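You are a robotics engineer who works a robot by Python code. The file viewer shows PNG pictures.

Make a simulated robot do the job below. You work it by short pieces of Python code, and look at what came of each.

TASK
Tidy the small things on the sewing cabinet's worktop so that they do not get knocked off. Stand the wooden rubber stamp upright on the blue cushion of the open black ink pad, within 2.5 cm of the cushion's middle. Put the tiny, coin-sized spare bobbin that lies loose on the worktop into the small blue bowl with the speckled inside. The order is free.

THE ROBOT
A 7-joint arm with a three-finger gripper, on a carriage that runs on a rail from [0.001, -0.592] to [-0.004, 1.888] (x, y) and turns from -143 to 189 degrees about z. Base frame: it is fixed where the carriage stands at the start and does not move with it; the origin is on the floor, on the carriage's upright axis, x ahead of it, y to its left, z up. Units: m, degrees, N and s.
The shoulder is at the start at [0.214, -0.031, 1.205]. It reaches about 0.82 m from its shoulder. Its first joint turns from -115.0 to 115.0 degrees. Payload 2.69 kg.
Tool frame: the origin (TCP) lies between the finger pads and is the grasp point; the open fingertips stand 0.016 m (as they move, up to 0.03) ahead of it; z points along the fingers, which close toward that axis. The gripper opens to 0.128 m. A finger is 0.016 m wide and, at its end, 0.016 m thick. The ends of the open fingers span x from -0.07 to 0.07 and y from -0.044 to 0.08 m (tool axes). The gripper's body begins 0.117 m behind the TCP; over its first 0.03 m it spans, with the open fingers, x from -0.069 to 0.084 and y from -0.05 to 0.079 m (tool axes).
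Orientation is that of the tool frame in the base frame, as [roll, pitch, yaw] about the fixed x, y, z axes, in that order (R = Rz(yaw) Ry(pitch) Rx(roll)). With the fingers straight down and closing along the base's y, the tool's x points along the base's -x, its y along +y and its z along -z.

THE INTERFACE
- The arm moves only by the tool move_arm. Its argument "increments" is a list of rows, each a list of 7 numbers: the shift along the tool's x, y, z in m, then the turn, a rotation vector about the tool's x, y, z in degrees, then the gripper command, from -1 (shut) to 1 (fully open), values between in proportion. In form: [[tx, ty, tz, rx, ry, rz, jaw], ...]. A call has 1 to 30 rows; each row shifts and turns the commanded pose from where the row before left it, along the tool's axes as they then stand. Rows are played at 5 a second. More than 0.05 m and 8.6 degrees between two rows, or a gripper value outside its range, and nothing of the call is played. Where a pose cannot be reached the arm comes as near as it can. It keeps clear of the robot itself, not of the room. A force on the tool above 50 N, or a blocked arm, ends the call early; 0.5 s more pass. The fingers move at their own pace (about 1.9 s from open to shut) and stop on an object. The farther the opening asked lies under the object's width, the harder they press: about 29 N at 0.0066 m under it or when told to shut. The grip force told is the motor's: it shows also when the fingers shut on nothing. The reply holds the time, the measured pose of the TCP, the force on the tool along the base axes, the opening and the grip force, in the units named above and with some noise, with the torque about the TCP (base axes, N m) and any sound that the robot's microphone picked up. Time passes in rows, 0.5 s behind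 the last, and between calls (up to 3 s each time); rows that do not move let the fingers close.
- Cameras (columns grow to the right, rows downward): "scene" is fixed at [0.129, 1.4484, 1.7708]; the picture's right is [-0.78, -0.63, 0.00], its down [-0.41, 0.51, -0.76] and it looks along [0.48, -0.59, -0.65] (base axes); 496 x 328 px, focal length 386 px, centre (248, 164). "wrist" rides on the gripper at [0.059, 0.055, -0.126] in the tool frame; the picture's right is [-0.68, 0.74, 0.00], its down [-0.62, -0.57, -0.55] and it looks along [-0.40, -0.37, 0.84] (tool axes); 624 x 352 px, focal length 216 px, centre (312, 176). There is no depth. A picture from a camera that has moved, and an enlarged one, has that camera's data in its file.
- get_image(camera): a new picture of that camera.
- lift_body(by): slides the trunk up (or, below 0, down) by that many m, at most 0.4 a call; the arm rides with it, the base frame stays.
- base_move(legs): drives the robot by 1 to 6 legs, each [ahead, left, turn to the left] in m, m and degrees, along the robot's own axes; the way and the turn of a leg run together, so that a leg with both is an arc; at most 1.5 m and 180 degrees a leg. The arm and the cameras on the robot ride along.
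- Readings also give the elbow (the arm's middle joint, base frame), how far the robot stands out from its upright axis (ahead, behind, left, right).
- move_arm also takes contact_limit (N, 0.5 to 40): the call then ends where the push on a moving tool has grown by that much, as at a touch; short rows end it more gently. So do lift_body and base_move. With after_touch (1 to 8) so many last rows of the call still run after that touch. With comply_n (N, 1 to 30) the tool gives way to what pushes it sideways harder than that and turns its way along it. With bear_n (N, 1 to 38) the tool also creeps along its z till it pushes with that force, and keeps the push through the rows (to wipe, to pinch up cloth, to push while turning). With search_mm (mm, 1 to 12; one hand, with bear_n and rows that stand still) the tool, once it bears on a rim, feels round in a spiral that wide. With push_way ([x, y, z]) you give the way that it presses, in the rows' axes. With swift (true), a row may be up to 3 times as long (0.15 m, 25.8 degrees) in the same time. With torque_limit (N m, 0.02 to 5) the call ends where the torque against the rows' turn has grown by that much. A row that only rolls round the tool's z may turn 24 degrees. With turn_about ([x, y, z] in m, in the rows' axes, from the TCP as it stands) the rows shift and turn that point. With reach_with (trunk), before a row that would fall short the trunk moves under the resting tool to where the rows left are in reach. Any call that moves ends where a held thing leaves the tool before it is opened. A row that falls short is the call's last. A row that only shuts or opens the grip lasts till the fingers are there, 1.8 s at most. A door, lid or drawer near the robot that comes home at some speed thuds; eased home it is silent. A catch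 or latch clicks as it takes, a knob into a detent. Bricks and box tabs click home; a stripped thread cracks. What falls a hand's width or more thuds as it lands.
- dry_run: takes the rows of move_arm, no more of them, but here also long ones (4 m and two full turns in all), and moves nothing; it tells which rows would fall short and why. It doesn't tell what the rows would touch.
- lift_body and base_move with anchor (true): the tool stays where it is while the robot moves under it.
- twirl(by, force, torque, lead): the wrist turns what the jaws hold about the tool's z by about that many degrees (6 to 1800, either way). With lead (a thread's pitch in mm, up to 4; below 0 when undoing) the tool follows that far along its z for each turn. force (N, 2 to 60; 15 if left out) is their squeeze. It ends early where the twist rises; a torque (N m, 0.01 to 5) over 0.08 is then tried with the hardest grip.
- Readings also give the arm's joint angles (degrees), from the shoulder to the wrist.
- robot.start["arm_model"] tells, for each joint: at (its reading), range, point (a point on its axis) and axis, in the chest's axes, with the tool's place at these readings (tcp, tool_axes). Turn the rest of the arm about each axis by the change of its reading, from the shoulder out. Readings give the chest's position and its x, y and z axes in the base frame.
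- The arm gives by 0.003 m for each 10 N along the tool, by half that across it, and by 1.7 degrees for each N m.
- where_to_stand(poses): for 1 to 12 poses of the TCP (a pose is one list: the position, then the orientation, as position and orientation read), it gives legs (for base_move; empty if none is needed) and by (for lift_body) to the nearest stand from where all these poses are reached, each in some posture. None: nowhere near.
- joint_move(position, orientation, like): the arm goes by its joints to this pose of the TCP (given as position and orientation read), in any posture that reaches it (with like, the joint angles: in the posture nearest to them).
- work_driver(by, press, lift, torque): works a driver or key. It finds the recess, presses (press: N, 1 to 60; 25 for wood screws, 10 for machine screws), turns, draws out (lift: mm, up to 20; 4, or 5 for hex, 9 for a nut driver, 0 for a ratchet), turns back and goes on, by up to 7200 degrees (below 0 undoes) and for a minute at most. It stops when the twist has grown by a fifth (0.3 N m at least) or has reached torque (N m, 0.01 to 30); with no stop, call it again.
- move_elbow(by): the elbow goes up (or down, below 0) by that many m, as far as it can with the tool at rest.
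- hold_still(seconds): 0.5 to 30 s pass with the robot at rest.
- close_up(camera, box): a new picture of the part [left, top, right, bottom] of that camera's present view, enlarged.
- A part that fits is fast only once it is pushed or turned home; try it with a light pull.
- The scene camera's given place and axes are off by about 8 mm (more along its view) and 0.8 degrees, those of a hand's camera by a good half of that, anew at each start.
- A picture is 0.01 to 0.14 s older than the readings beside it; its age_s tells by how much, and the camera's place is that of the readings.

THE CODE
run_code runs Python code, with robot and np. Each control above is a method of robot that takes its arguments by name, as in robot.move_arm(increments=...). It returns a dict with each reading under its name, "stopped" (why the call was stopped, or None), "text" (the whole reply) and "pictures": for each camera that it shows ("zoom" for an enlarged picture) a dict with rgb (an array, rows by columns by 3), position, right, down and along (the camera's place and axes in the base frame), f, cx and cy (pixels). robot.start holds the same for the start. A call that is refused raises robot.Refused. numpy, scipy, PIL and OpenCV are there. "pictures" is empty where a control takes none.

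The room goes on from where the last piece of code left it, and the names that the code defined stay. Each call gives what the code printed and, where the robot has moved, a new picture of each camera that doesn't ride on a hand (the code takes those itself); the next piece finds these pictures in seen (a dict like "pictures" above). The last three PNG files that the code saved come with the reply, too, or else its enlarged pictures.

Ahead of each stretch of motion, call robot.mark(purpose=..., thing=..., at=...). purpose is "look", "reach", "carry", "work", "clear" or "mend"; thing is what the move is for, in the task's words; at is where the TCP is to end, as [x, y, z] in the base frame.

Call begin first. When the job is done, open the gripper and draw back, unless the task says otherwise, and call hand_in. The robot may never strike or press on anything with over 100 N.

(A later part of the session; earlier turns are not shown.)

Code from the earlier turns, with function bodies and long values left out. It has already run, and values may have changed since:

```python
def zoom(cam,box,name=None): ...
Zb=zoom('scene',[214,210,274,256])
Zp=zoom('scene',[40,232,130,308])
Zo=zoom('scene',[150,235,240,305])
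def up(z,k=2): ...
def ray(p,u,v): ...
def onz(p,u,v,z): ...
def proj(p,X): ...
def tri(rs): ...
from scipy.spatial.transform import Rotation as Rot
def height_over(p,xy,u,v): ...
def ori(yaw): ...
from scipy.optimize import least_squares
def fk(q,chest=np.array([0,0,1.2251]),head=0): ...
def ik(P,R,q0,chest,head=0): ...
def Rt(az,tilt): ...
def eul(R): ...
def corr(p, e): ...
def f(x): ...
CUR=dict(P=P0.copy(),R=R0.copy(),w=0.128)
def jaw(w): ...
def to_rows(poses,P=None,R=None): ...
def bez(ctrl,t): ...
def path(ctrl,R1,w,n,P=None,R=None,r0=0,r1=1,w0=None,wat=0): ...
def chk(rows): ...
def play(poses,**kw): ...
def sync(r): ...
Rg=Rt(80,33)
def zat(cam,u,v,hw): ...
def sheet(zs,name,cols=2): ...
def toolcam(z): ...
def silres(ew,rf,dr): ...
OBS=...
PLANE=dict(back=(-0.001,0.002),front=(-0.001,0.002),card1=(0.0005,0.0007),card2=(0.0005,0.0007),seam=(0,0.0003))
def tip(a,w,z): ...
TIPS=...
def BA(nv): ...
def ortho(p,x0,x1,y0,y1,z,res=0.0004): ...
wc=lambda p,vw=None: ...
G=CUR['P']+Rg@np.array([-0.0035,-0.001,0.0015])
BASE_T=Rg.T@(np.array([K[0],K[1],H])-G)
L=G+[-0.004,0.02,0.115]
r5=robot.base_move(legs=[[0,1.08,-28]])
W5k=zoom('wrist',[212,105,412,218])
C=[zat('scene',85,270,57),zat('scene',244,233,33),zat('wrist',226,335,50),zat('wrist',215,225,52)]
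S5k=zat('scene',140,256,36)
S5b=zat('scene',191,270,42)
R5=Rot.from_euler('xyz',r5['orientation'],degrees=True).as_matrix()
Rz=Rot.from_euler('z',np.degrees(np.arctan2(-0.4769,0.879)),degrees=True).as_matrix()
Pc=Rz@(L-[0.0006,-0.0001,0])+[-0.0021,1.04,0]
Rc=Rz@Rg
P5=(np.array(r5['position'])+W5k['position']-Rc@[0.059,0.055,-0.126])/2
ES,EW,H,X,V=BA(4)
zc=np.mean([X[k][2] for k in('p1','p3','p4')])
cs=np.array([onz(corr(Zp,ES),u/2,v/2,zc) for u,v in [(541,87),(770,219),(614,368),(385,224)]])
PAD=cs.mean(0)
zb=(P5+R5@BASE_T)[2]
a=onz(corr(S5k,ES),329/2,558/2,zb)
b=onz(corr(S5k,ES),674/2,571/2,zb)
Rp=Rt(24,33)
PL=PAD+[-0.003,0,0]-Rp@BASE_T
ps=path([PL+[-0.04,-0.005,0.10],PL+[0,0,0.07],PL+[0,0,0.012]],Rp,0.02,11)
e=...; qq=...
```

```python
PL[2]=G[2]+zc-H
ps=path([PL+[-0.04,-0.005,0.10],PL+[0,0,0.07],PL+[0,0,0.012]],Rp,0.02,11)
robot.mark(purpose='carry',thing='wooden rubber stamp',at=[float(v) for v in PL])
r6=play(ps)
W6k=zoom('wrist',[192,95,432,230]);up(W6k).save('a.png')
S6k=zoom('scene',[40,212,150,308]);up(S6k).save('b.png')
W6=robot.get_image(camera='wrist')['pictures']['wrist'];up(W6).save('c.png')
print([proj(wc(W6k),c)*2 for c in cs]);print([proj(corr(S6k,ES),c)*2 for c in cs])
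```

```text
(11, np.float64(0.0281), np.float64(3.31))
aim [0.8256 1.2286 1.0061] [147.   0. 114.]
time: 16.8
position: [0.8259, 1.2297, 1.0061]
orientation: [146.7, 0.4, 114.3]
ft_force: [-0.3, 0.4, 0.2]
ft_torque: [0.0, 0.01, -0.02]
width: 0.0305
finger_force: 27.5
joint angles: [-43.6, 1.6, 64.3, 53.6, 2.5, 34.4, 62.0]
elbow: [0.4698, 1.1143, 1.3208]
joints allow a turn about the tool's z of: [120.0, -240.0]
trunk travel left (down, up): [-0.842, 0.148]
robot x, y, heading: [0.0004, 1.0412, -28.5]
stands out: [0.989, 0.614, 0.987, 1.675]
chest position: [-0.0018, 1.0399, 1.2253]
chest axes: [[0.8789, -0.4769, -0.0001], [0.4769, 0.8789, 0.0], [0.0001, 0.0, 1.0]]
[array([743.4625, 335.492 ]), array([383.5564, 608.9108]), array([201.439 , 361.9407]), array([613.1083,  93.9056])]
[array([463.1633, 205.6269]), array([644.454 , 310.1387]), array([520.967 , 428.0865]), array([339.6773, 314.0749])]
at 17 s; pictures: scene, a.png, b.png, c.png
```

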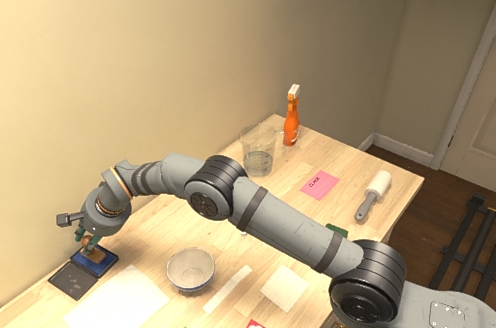

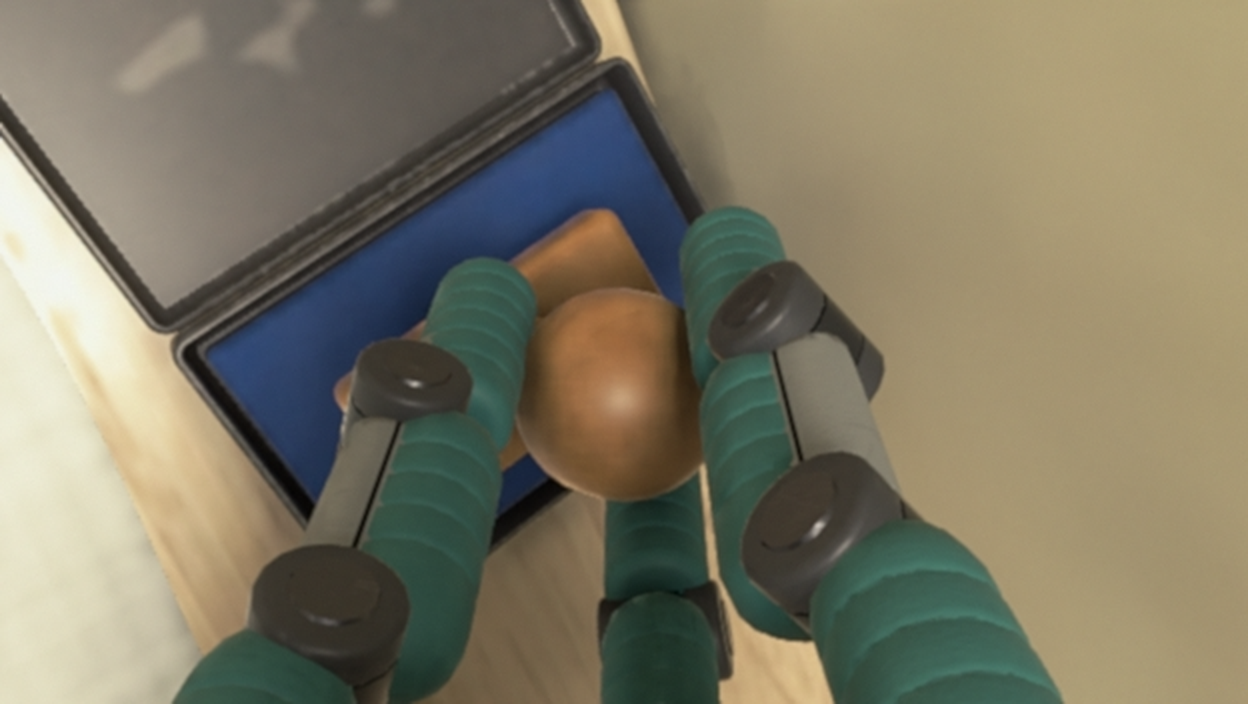

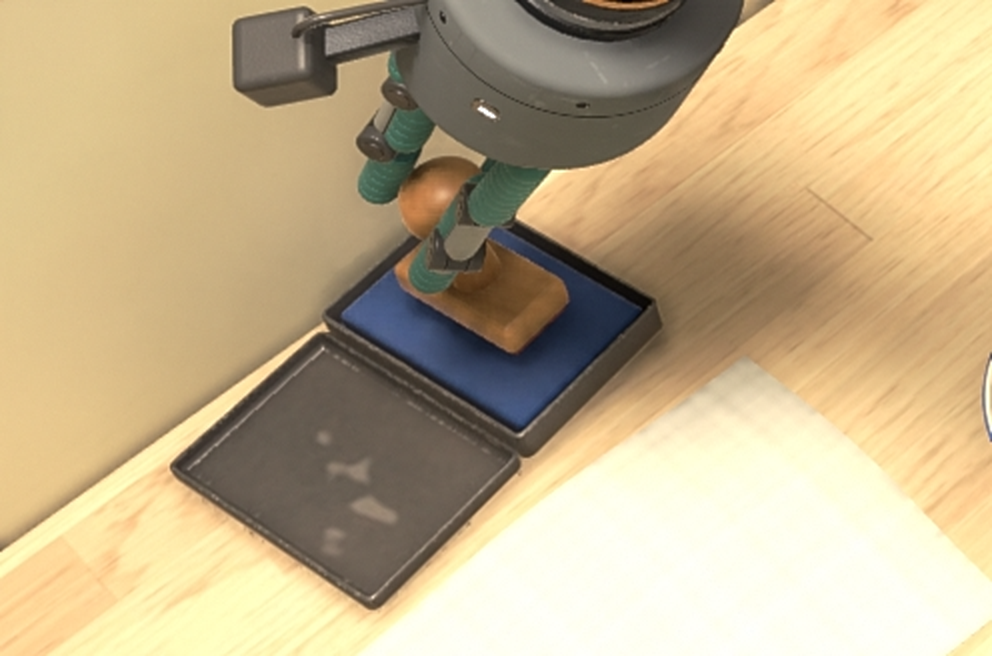

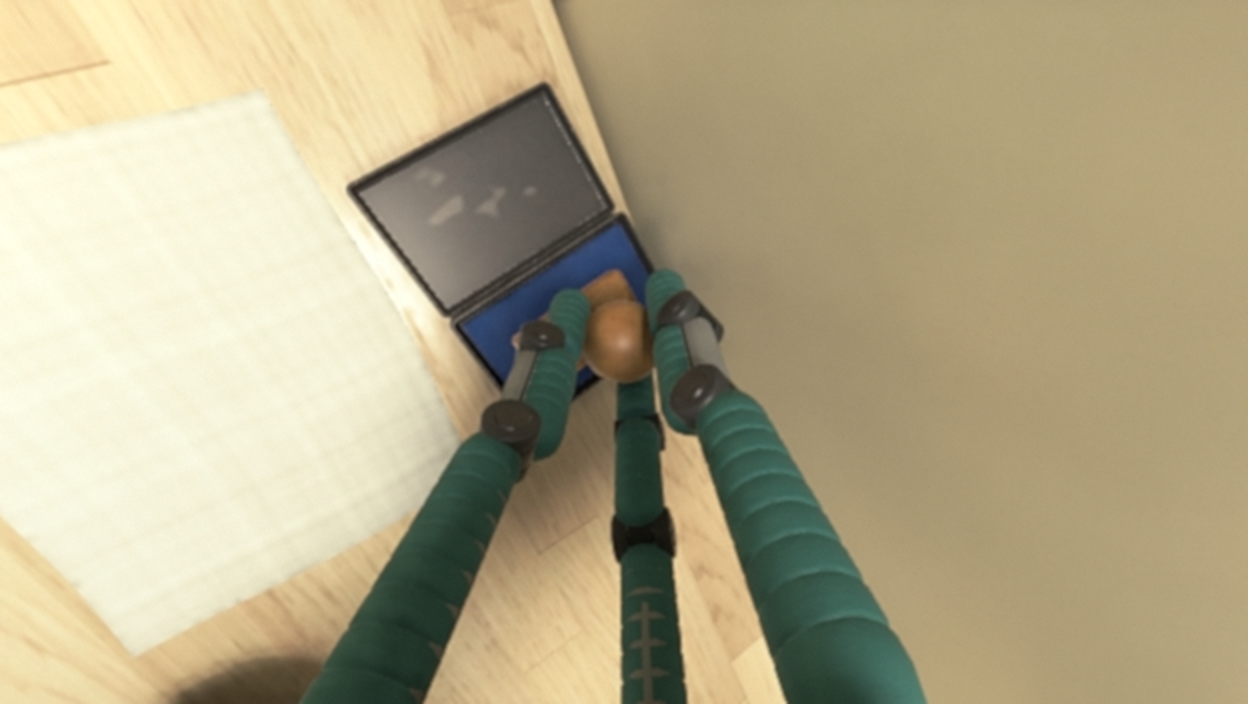

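```python
robot.mark(purpose='carry',thing='wooden rubber stamp',at=[float(v) for v in PL])
r7=play([(PL+[0,0,dz],Rp,0.02) for dz in (0.008,0.0045,0.002,0.0,-0.0015,-0.003,-0.0045)],contact_limit=2.5)
W7k=zoom('wrist',[192,95,432,230]);up(W7k).save('a.png')
S7k=zoom('scene',[55,225,135,285]);up(S7k).save('b.png')
```

```text
(7, np.float64(0.004), np.float64(0.0))
aim [0.8256 1.2286 0.9896] [147.   0. 114.]
time: 18.6
position: [0.825, 1.2285, 0.9942]
orientation: [146.5, 0.4, 114.4]
ft_force: [0.6, 0.3, 0.1]
ft_torque: [-0.01, -0.04, -0.02]
width: 0.0305
finger_force: 27.0
joint angles: [-43.4, 1.4, 65.5, 53.9, 3.6, 32.7, 61.7]
elbow: [0.4722, 1.1167, 1.3114]
joints allow a turn about the tool's z of: [120.0, -240.0]
trunk travel left (down, up): [-0.842, 0.148]
robot x, y, heading: [0.0004, 1.0412, -28.5]
stands out: [0.989, 0.614, 0.987, 1.675]
chest position: [-0.0021, 1.0399, 1.2253]
chest axes: [[0.8789, -0.4769, 0.0001], [0.4769, 0.8789, 0.0001], [-0.0001, 0.0, 1.0]]
stopped in row 6: the force on the tool changed by as much as was asked; the commanded pose now lies on the row's line, as far along as the tool got
at 19 s; pictures: scene, a.png, b.png
```

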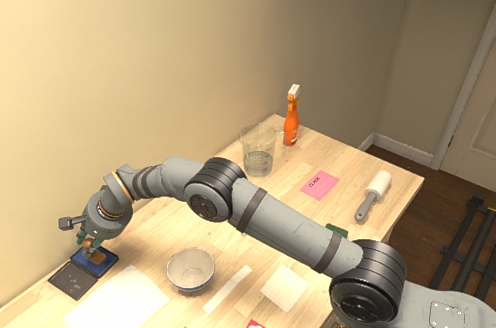

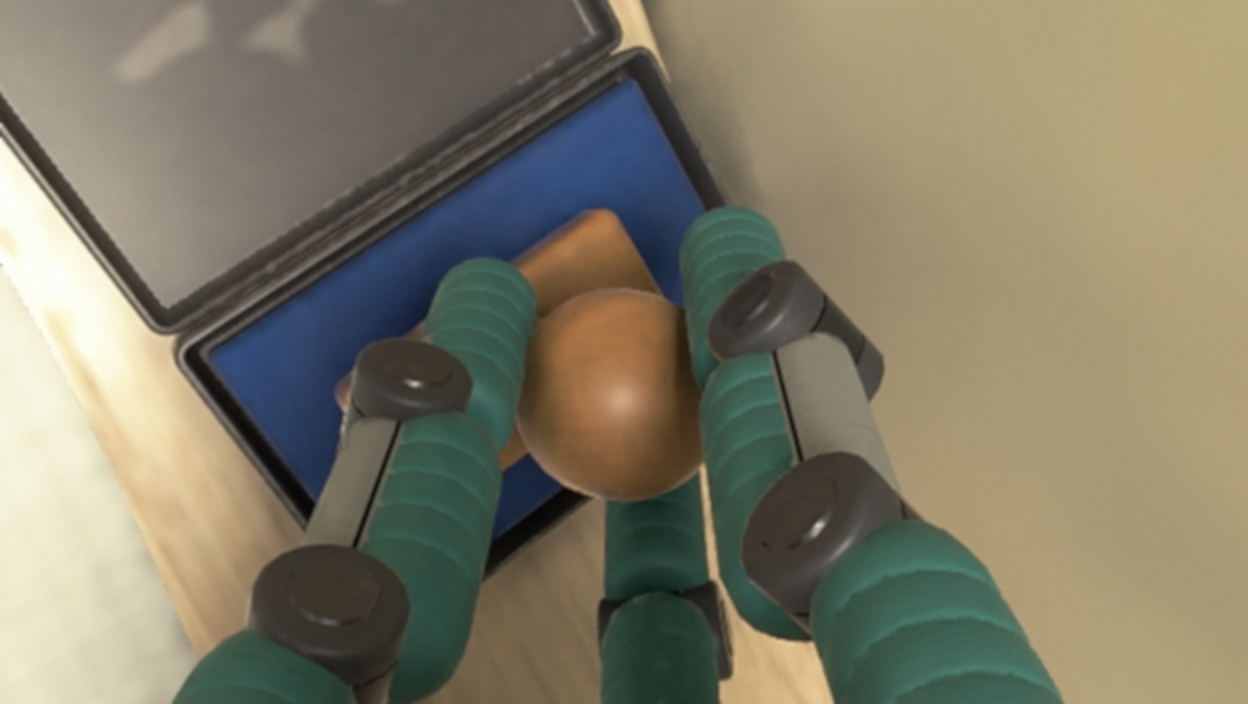

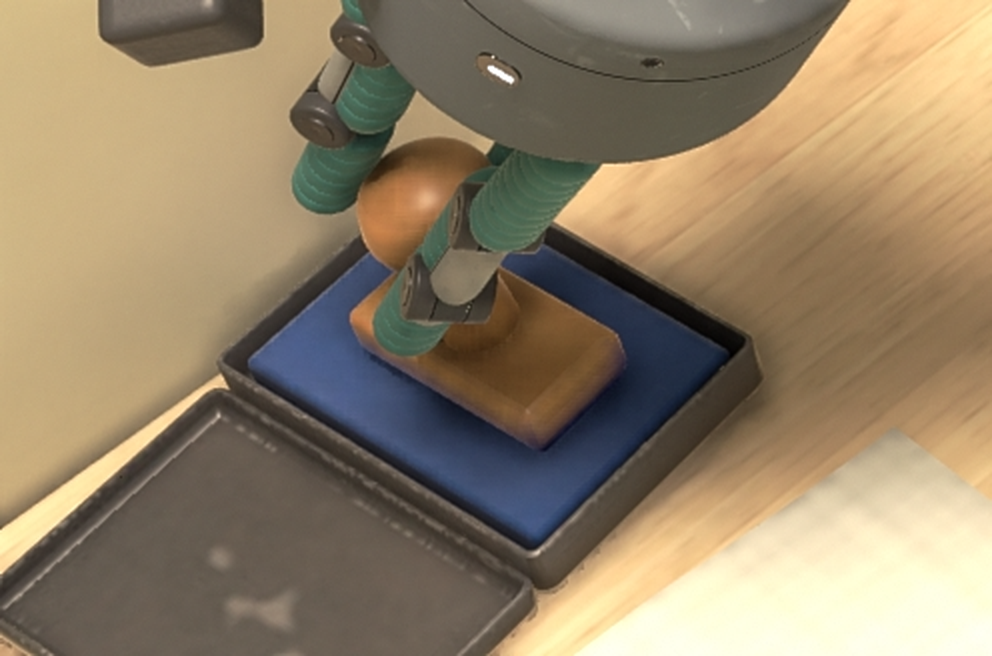

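```python
CUR['P']=np.array([PL[0],PL[1],0.9942]);CUR['R']=Rp
Pq=CUR['P'].copy();OUT=Pq-0.075*Rp[:,2]
robot.mark(purpose='clear',thing='wooden rubber stamp',at=[float(v) for v in OUT])
r8=play([(Pq,Rp,0.05),(Pq,Rp,0.05)]+path([OUT],Rp,0.05,5))
W8k=zoom('wrist',[172,40,452,198]);up(W8k).save('a.png')
S8k=zoom('scene',[55,225,135,285]);up(S8k).save('b.png')
S8b=zoom('scene',[214,210,274,256]);up(S8b).save('c.png')
```

```text
(7, np.float64(0.0197), np.float64(0.0))
aim [0.7883 1.212  1.0571] [147.   0. 114.]
time: 21.3
position: [0.7885, 1.2124, 1.0573]
orientation: [146.6, 0.4, 114.3]
ft_force: [1.0, 0.1, -0.6]
ft_torque: [0.0, 0.06, -0.02]
width: 0.0502
finger_force: 0.1
joint angles: [-42.5, 1.2, 49.1, 73.3, 6.7, 29.4, 59.8]
elbow: [0.436, 1.1019, 1.3842]
joints allow a turn about the tool's z of: [120.0, -250.0]
trunk travel left (down, up): [-0.842, 0.148]
robot x, y, heading: [0.0004, 1.0411, -28.5]
stands out: [0.989, 0.614, 0.987, 1.675]
chest position: [-0.002, 1.0399, 1.2253]
chest axes: [[0.8789, -0.4769, 0.0], [0.4769, 0.8789, 0.0001], [0.0, -0.0001, 1.0]]
at 21 s; pictures: scene, a.png, b.png, c.png
```

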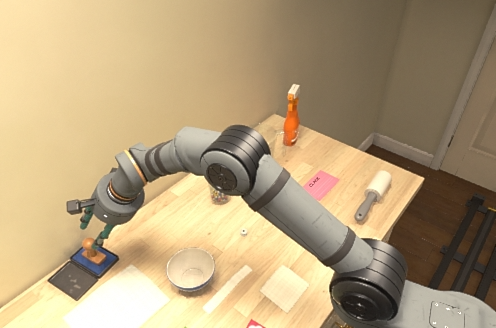

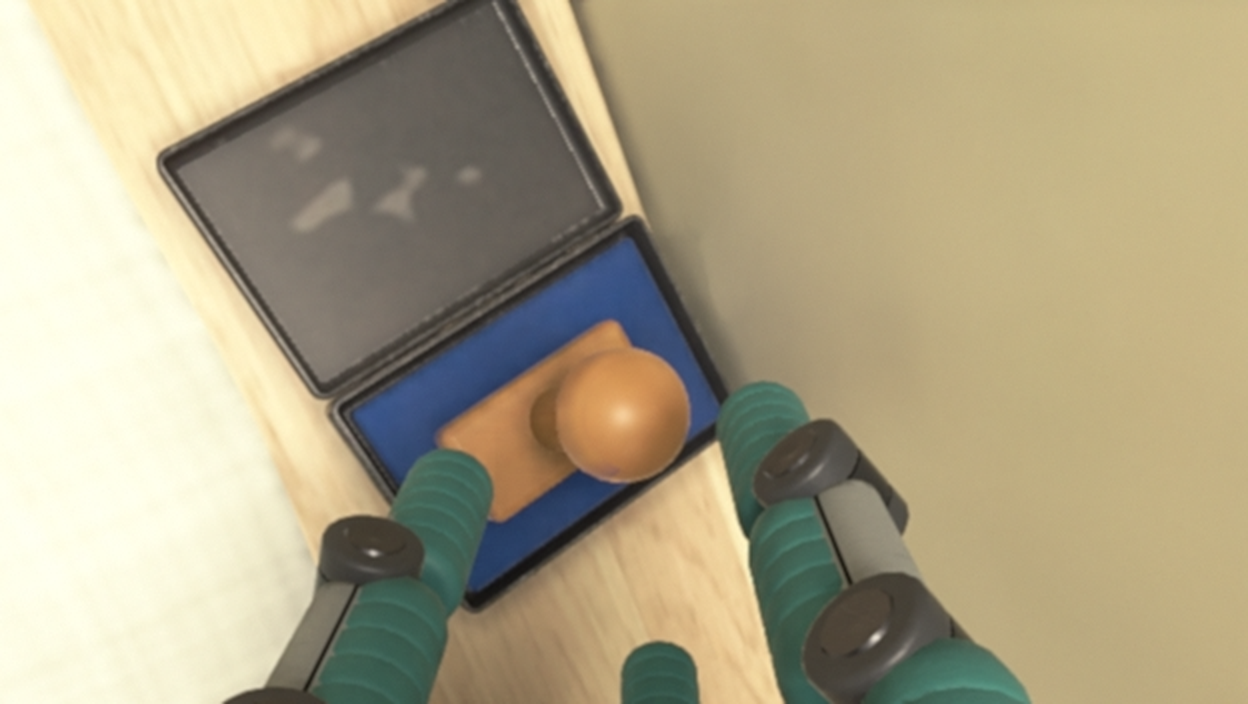

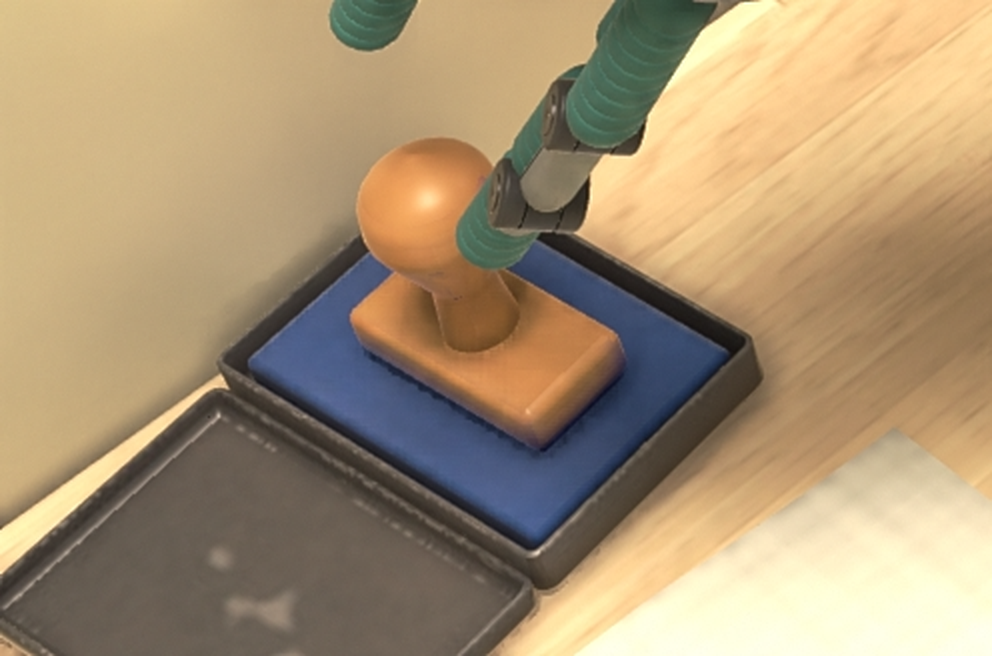

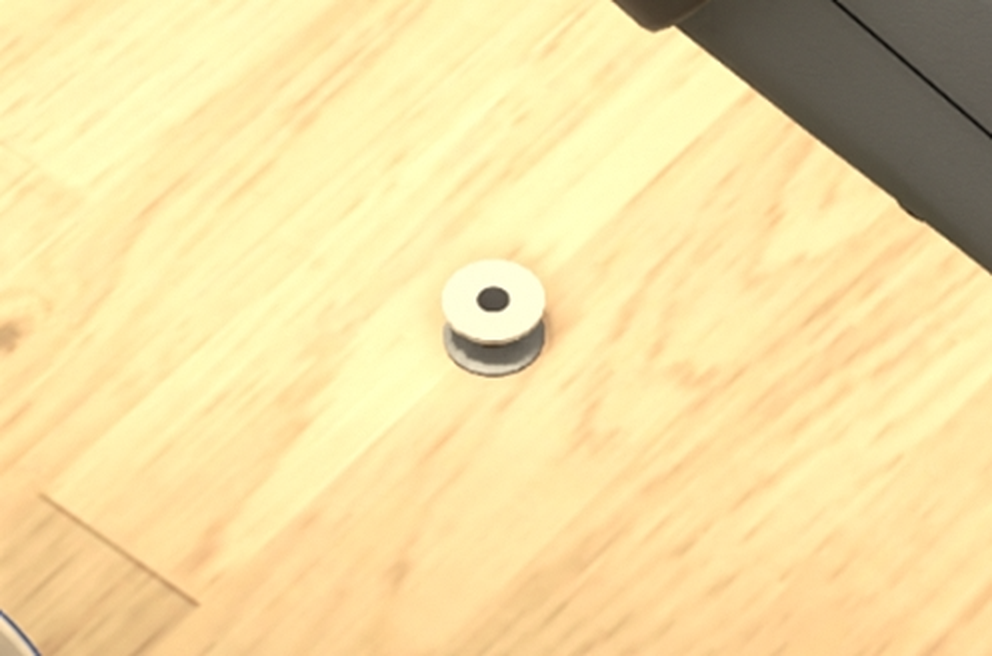

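```python
BOB=X['bob'].copy();Rb=Rt(24,0)
HB=np.array([BOB[0],BOB[1],H+0.03+0.045])
ps=path([CUR['P']+[-0.06,-0.06,0.03],HB+[0,0,0.13],HB],Rb,0.045,14)
t=robot.dry_run(increments=to_rows(ps+[(HB-[0,0,0.045],Rb,0.045)]))['text'];print(t,chk(to_rows(ps)))
print(np.array([p for p,_,_ in ps]))
assert 'every row' in t
robot.mark(purpose='reach',thing='spare bobbin',at=[float(BOB[0]),float(BOB[1]),float(H+0.031)])
r9=play(ps)
W9=robot.get_image(camera='wrist')['pictures']['wrist'];up(W9).save('a.png')
W9k=zoom('wrist',[222,70,402,171]);up(W9k).save('b.png')
S9=zoom('scene',[194,185,294,251]);up(S9).save('c.png')
print(proj(wc(W9k),BOB)*2,{k:v for k,v in W9k.items() if k!='rgb'})
```

```text
every row is in reach (14, np.float64(0.0388), np.float64(3.11))
[[0.779  1.2021 1.0614]
 [0.7659 1.1862 1.0667]
 [0.7499 1.165  1.072 ]
 [0.7318 1.1393 1.0767]
 [0.7121 1.1102 1.0802]
 [0.6917 1.0787 1.0819]
 [0.6709 1.0459 1.0813]
 [0.6506 1.013  1.0776]
 [0.6315 0.9815 1.0701]
 [0.6146 0.9531 1.0578]
 [0.6013 0.9304 1.0401]
 [0.593  0.9163 1.0187]
 [0.5897 0.9105 0.9986]
 [0.5891 0.9095 0.9844]]
(14, np.float64(0.0388), np.float64(3.11))
aim [0.5891 0.9095 0.9844] [180.   0. 114.]
time: 24.7
position: [0.5904, 0.91, 0.9856]
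orientation: [179.9, 0.1, 114.2]
ft_force: [0.4, -0.2, 0.7]
ft_torque: [-0.03, 0.0, 0.0]
width: 0.0449
finger_force: 0.1
joint angles: [-23.2, 7.6, 40.9, 98.6, -12.2, 46.8, 40.8]
elbow: [0.414, 0.9532, 1.4196]
joints allow a turn about the tool's z of: [140.0, -220.0]
trunk travel left (down, up): [-0.842, 0.148]
robot x, y, heading: [0.0004, 1.0411, -28.5]
stands out: [0.989, 0.614, 0.987, 1.675]
chest position: [-0.002, 1.0399, 1.2253]
chest axes: [[0.8789, -0.4769, 0.0], [0.4769, 0.8789, 0.0001], [0.0, -0.0001, 1.0]]
[608.7665 497.5374] {'position': array([0.6165, 0.9845, 1.1116]), 'right': array([ 0.9484, -0.3173,  0.0045]), 'down': array([-0.2679, -0.7927,  0.5475]), 'along': array([-0.1701, -0.5204, -0.8368]), 'f': 750.6, 'cx': 312.0, 'cy': 368.4, 'age_s': 0.037}
at 25 s; pictures: scene, a.png, b.png, c.png
```

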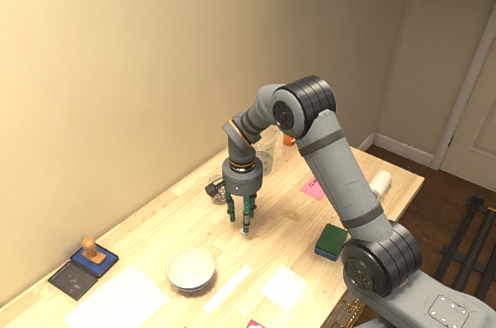

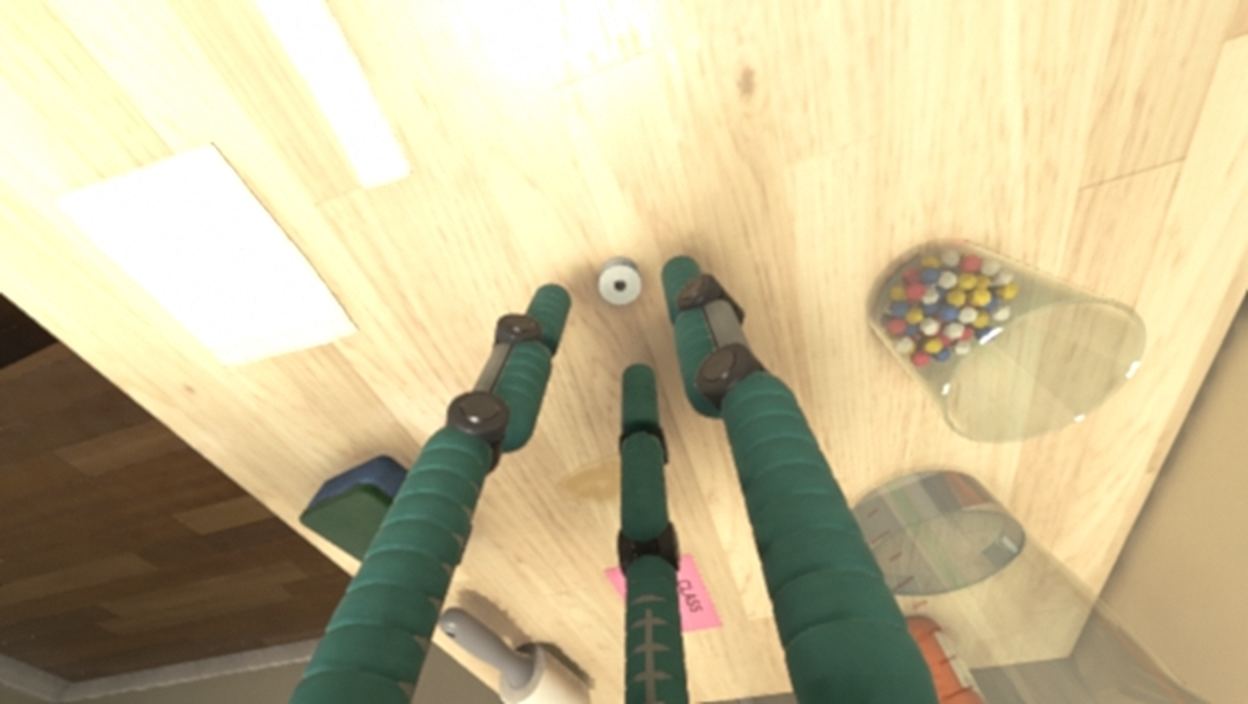

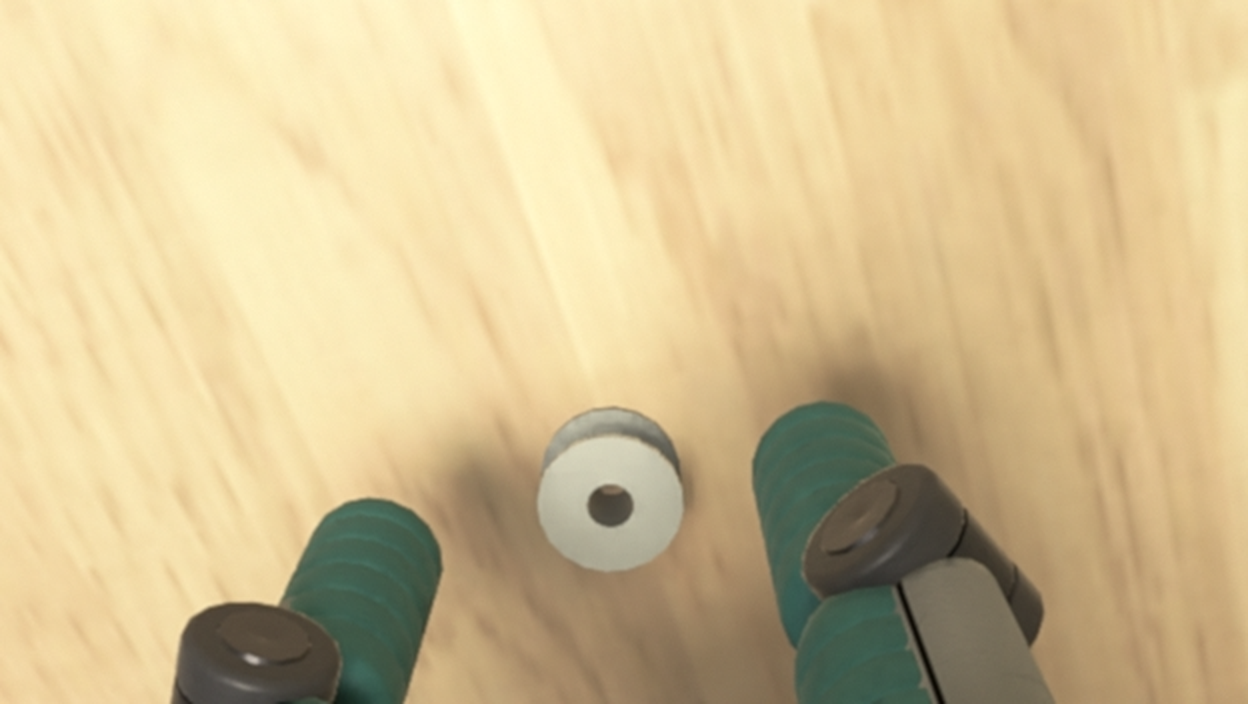

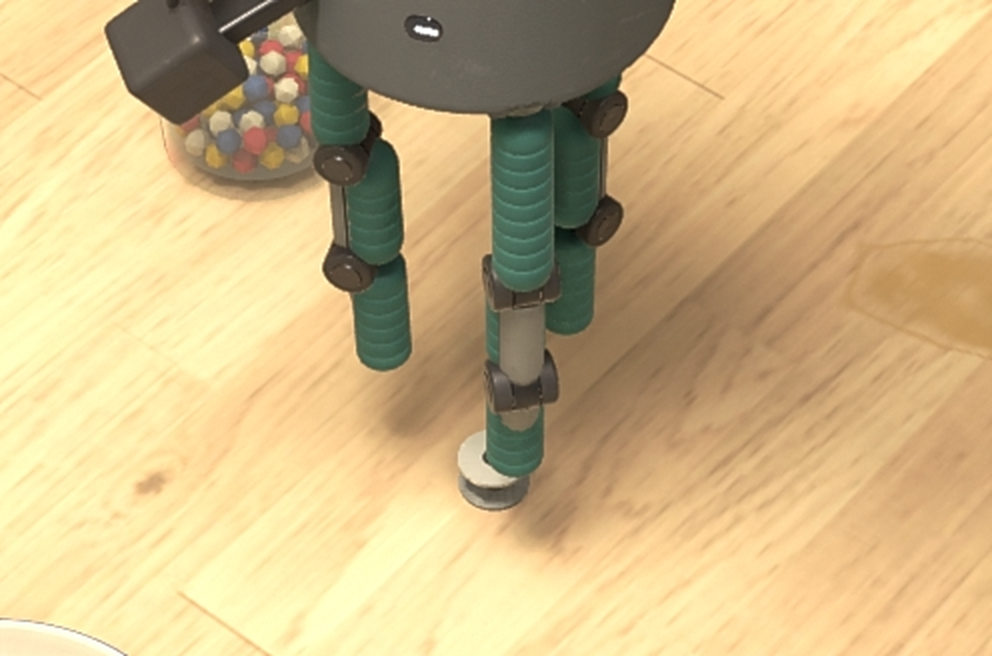

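```python
R9=Rot.from_euler('xyz',r9['orientation'],degrees=True).as_matrix()
P9s=np.array([r9['position'],W9k['position']-R9@[0.059,0.055,-0.126],fk(np.array(r9['joint angles']),np.array(r9['chest position']),-28.48)[0]]);print(P9s);P9=P9s.mean(0)
OBS['bob'].append((W9k,4,611/2,505/2,1))
OBS['knot']=[(W9,4,747/2,81/2,1),(S9,'s',150/2,483/2,1.5)];PLANE['knot']=(0,0.0003)
OBS['p3']+=[(W6k,5,206/2,352/2,1.5),(W8k,6,351/2,409/2,1.5)];OBS['p4']+=[(W6k,5,611/2,88/2,1.5),(W8k,6,629/2,234/2,1.5)]
ES,EW,H,X,V=BA(7);print(V)
tp=[(90,384,350),(330,516,455),(210,567,314)]
s=least_squares(lambda z:np.concatenate([proj(corr(S9,ES),P9+R9@tip(a,0.045,z[0]))-[u/2,v/2] for a,u,v in tp]),[0.03]);print('tip z',s.x,s.fun)
print('bob in tool',R9.T@(X['bob']-P9),'dia',72.5/W9k['f']*((X['bob']-wc(W9k,4)['position'])@W9k['along']),52/Zb['f']*((X['bob']-Zb['position'])@Zb['along']))
# bowl
rimS=np.array([(204,335),(240,215),(350,112),(520,66),(680,110),(760,195),(782,285),(750,395),(640,500),(480,546),(340,518),(240,440)])/2
rimW=[(C[3],u-624,v-352) for u,v in [(708,630),(725,530),(770,455),(840,388),(897,353),(716,700)]]+[(W5k,u/2,v/2) for u,v in [(0,548),(130,519),(250,539)]]
def fb(x):
    return [np.linalg.norm(onz(corr(S5b,ES),u,v,x[2])[:2]-x[:2])-x[3] for u,v in rimS]+[np.linalg.norm(onz(wc(p,3),u,v,x[2])[:2]-x[:2])-x[3] for p,u,v in rimW]
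s=least_squares(fb,[0.6,1.1,0.97,0.06]);BOWL=s.x;print('bowl',BOWL,np.abs(s.fun).max())
flo=np.array([(389,435),(420,358),(530,316),(620,350),(644,410),(615,480),(425,510)])/2
s=least_squares(lambda x:[np.linalg.norm(onz(corr(S5b,ES),u,v,x[0])[:2]-BOWL[:2])-x[1] for u,v in flo],[0.915,0.025]);FLOOR=s.x;print('floor',FLOOR,np.abs(s.fun).max())
```

```text
[[0.5904 0.91   0.9856]
 [0.5908 0.908  0.9856]
 [0.5912 0.909  0.985 ]]
back [0.8955 0.3524 0.9086] [-0.1  0.  -0.1 -0.1]
front [0.2794 0.3504 0.9079] [-0.  -0.1 -0.  -0.2]
card1 [0.4893 0.5359 0.9109] [-0.2 -0.3 -0.2 -0.5]
card2 [0.5649 0.5357 0.9111] [ 0.2  0.3  0.2  0.1 -0.  -0.3]
neck [0.4925 0.433  0.9269] [-0.6 -0.3 -0.8 -0.7]
seam [0.5916 0.3587 0.9094] [0.1 0.3 0.  0.4]
plank [0.5915 0.5345 0.9094] [-0.3  0.4 -0.3  0.7]
p1 [0.8899 1.2094 0.9217] [-0.5 -0.2 -0.2 -0.5]
p3 [0.7826 1.2551 0.9203] [ 0.2 -0.2 -0.3  0.4  0.   0.3  0.2  0.2]
p4 [0.879  1.2705 0.9229] [-0.  -0.3 -0.   0.   0.   0.   0.1  0.2]
bob [0.5892 0.9091 0.9204] [ 0.1  0.4  0.1  0.  -0.1 -0.3]
cloth [0.5936 1.1821 0.9101] [-0.2 -0.3 -0.  -0.3]
knot [0.6651 0.9726 0.9093] [ 0.1 -0.   0.1  0.1]
tips [-0.1  0.4  0.2  0.2  0.1  0.5  0.8 -0.5  0.3 -0.5  0.3  0.4]
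ES [ 0.0022 -0.0016 -0.0028  0.0029 -0.0114 -0.0086] EW [ 0.0005 -0.0037 -0.008   0.0012 -0.0064 -0.0006] H 0.9093273721037947
[[-0.     -0.      0.      0.     -0.0002 -0.0001]
 [ 0.      0.0002 -0.0002 -0.0003  0.0001  0.0001]
 [-0.0008 -0.0003  0.      0.0003 -0.0012 -0.0001]
 [-0.0001 -0.     -0.0004 -0.0004 -0.0008 -0.0012]
 [-0.0001 -0.0006 -0.0001  0.0008 -0.0001  0.    ]
 [ 0.0001  0.0004  0.     -0.0005  0.0001 -0.0001]
 [ 0.0002  0.0003  0.0001 -0.0006  0.0004  0.    ]]
tip z [0.0298] [ 0.439  -0.0015 -0.0207 -0.2851 -0.4376  0.2665]
bob in tool [ 0.0009 -0.0016  0.065 ] dia 0.0204748419003145 0.020626943959504387
bowl [0.593  1.1067 0.9646 0.0593] 0.0012344693240363969
floor [0.9184 0.0272] 0.0005889452705414751
at 25 s; pictures: none, as the robot has not moved
```

```python
GB=np.array([0.5885,0.9092,H+0.03+0.0012])
robot.mark(purpose='reach',thing='spare bobbin',at=[float(v) for v in GB])
r10=play([(CUR['P']+(GB-CUR['P'])*s,Rb,0.040) for s in (0.3,0.6,0.85,0.95,1.0)],contact_limit=4)
W10k=zoom('wrist',[242,120,382,199]);up(W10k).save('a.png')
S10=zoom('scene',[209,205,279,251]);up(S10).save('b.png')
print(proj(corr(toolcam(W10k),EW),[0,0,GB[2]-X['bob'][2]])*2)
```

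```text
(5, np.float64(0.0132), np.float64(0.0))
aim [0.5885 0.9092 0.9405] [180.   0. 114.]
time: 26.9
position: [0.5906, 0.9082, 0.9401]
orientation: [179.9, 0.0, 114.1]
ft_force: [-1.0, 0.1, -1.2]
ft_torque: [0.03, 0.03, 0.02]
width: 0.0403
finger_force: 0.0
joint angles: [-23.6, 8.2, 47.1, 99.4, -10.0, 38.7, 42.9]
elbow: [0.4355, 0.9452, 1.3939]
joints allow a turn about the tool's z of: [140.0, -220.0]
trunk travel left (down, up): [-0.842, 0.148]
robot x, y, heading: [0.0004, 1.0412, -28.5]
stands out: [0.989, 0.614, 0.987, 1.675]
chest position: [-0.002, 1.0399, 1.2253]
chest axes: [[0.8789, -0.4769, 0.0], [0.4769, 0.8789, 0.0], [0.0, 0.0, 1.0]]
[623.9324 404.2216]
at 27 s; pictures: scene, a.png, b.png
```

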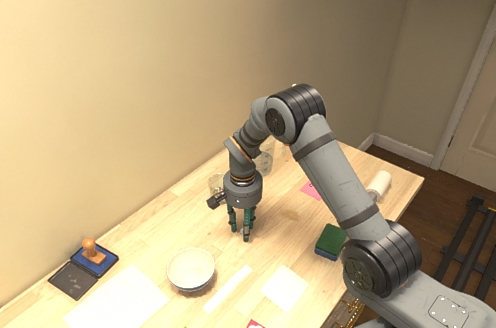

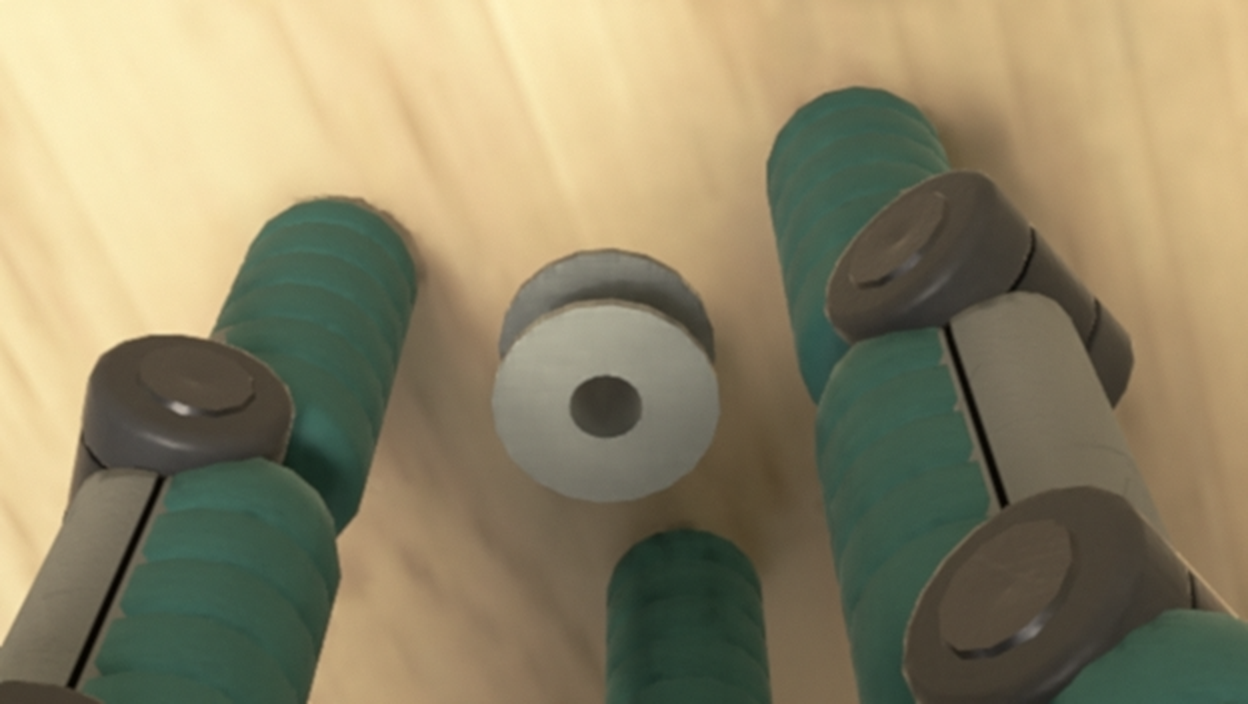

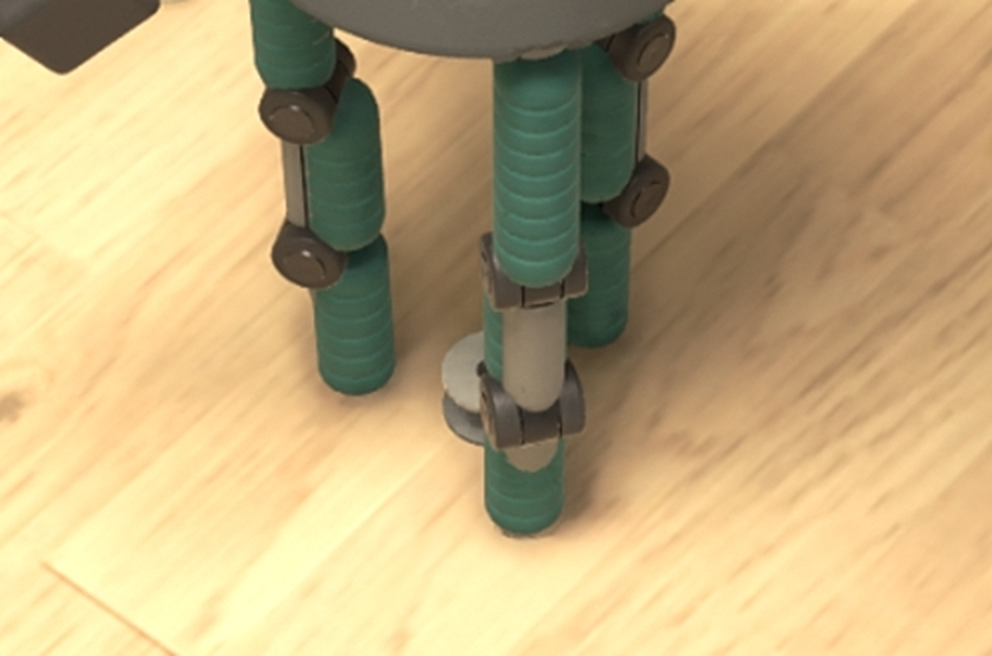

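```python
GB2=GB+[-0.0014,0.0005,0]
robot.mark(purpose='reach',thing='spare bobbin',at=[0.5892,0.9091,float(GB[2])])
r11=play([(GB2,Rb,0.030),(GB2,Rb,0.014),(GB2,Rb,0.014)])
W11k=zoom('wrist',[242,120,382,199]);up(W11k).save('a.png')
S11=zoom('scene',[150,235,240,305]);up(S11).save('b.png')
```

```text
(3, np.float64(0.0015), np.float64(0.0))
aim [0.5871 0.9097 0.9405] [180.   0. 114.]
time: 28.1
position: [0.5883, 0.9093, 0.9401]
orientation: [179.9, 0.0, 114.1]
ft_force: [-0.1, 0.3, -0.2]
mean force: [0.1, 0.1, 0.06]
ft_torque: [-0.01, -0.01, 0.0]
width: 0.0205
finger_force: 28.3
joint angles: [-23.6, 8.2, 46.9, 99.8, -9.9, 38.3, 43.0]
elbow: [0.4346, 0.9457, 1.3985]
joints allow a turn about the tool's z of: [140.0, -220.0]
trunk travel left (down, up): [-0.842, 0.148]
robot x, y, heading: [0.0004, 1.0412, -28.5]
stands out: [0.989, 0.614, 0.987, 1.675]
chest position: [-0.0019, 1.04, 1.2253]
chest axes: [[0.8789, -0.4769, 0.0], [0.4769, 0.8789, 0.0], [0.0, 0.0, 1.0]]
at 28 s; pictures: scene, a.png, b.png
```

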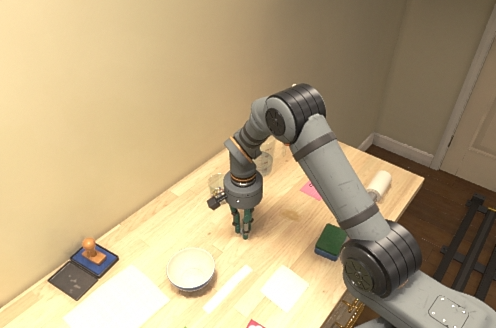

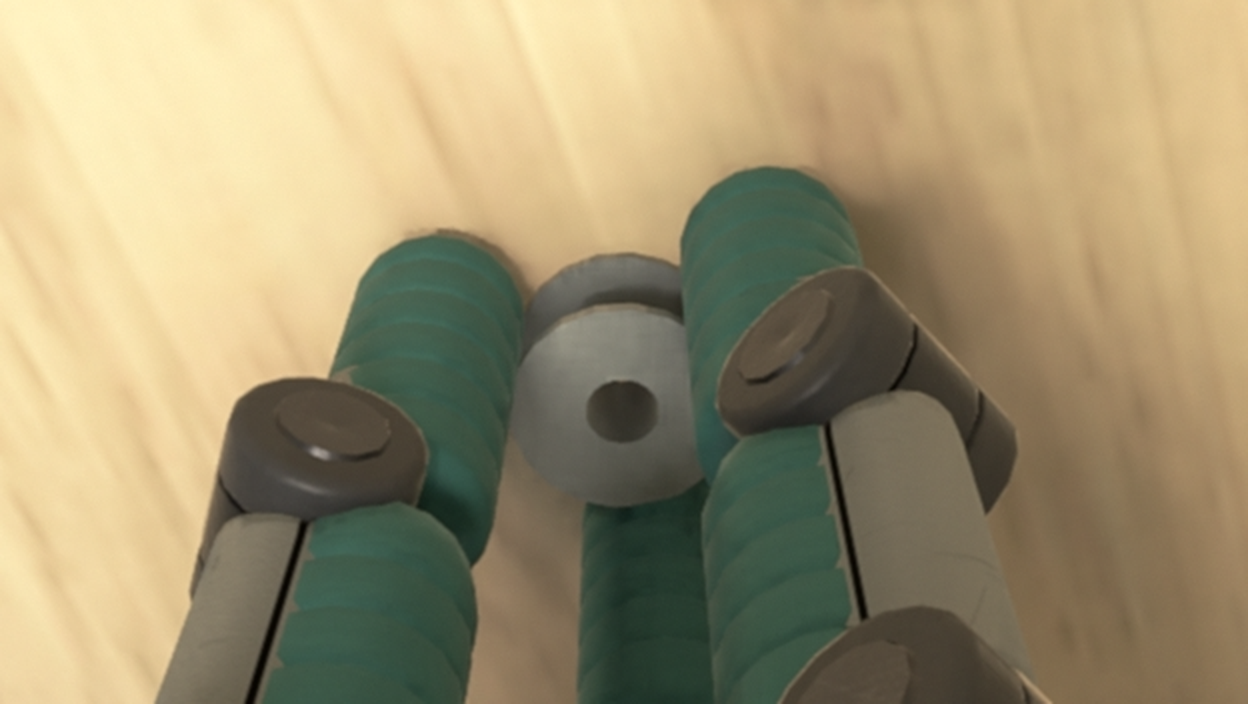

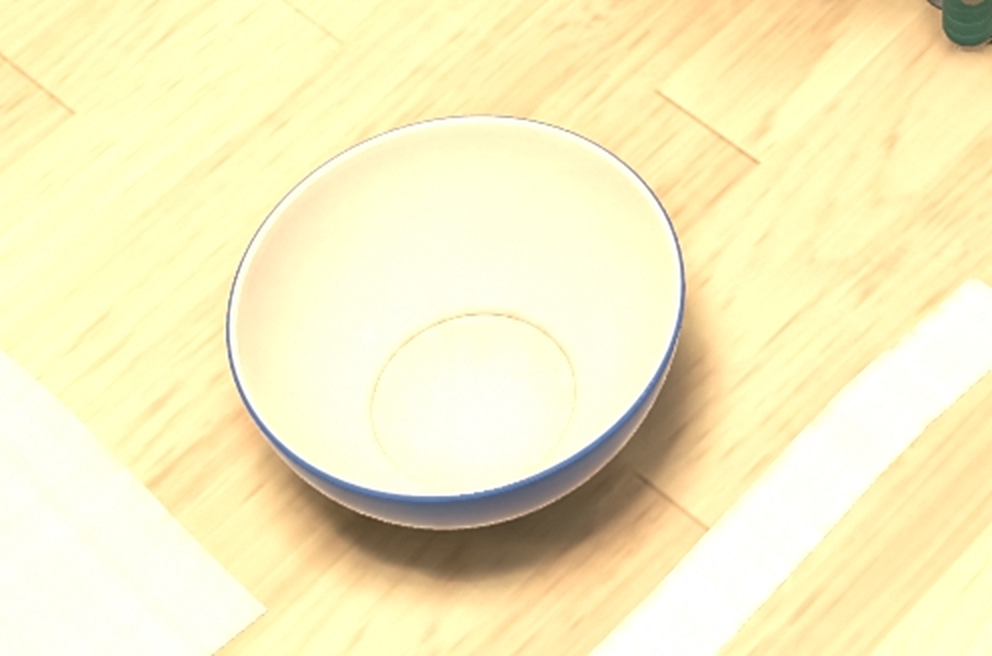

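```python
CUR['P']=np.array([0.5888,0.9091,0.9403])
HO=np.array([BOWL[0],BOWL[1],1.003]);DN=np.array([BOWL[0],BOWL[1],FLOOR[0]+0.031+0.002])
ps=path([CUR['P']+[0,0,0.13],HO+[0,-0.005,0.085],HO],Rb,0.014,13)
print(np.array([p for p,_,_ in ps]))
t=robot.dry_run(increments=to_rows(ps+[(DN,Rb,0.014)]))['text'];print(t);assert 'every row' in t
robot.mark(purpose='carry',thing='spare bobbin',at=[float(v) for v in DN])
r12=play(ps)
W12=robot.get_image(camera='wrist')['pictures']['wrist']
W12k=zoom('wrist',[162,70,462,239]);up(W12k).save('a.png')
W12s=zoom('wrist',[257,75,367,137]);up(W12s).save('b.png')
S12=zoom('scene',[140,225,240,305]);up(S12).save('c.png')
```

```text
[[0.5888 0.9096 0.9512]
 [0.5889 0.9122 0.9675]
 [0.589  0.919  0.9875]
 [0.5893 0.9319 1.0086]
 [0.5897 0.9514 1.0277]
 [0.5903 0.976  1.0425]
 [0.5909 1.0038 1.0518]
 [0.5915 1.0324 1.0551]
 [0.5921 1.0595 1.0521]
 [0.5926 1.0823 1.0428]
 [0.5929 1.0978 1.0286]
 [0.593  1.1049 1.0138]
 [0.593  1.1067 1.003 ]]
every row is in reach
(13, np.float64(0.0293), np.float64(0.0))
aim [0.593  1.1067 1.003 ] [180.   0. 114.]
time: 31.2
position: [0.5934, 1.1062, 1.0017]
orientation: [179.9, 0.0, 114.1]
ft_force: [0.3, -0.5, 0.6]
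ft_torque: [0.01, 0.01, 0.0]
width: 0.0205
finger_force: 27.6
joint angles: [-39.5, 1.4, 38.7, 97.9, -13.3, 50.3, 62.5]
elbow: [0.4116, 1.0772, 1.4268]
joints allow a turn about the tool's z of: [120.0, -240.0]
trunk travel left (down, up): [-0.842, 0.148]
robot x, y, heading: [0.0004, 1.0412, -28.5]
stands out: [0.989, 0.614, 0.987, 1.675]
chest position: [-0.0019, 1.04, 1.2253]
chest axes: [[0.8789, -0.4769, 0.0], [0.4769, 0.8789, 0.0], [0.0, 0.0, 1.0]]
at 31 s; pictures: scene, a.png, b.png, c.png
```

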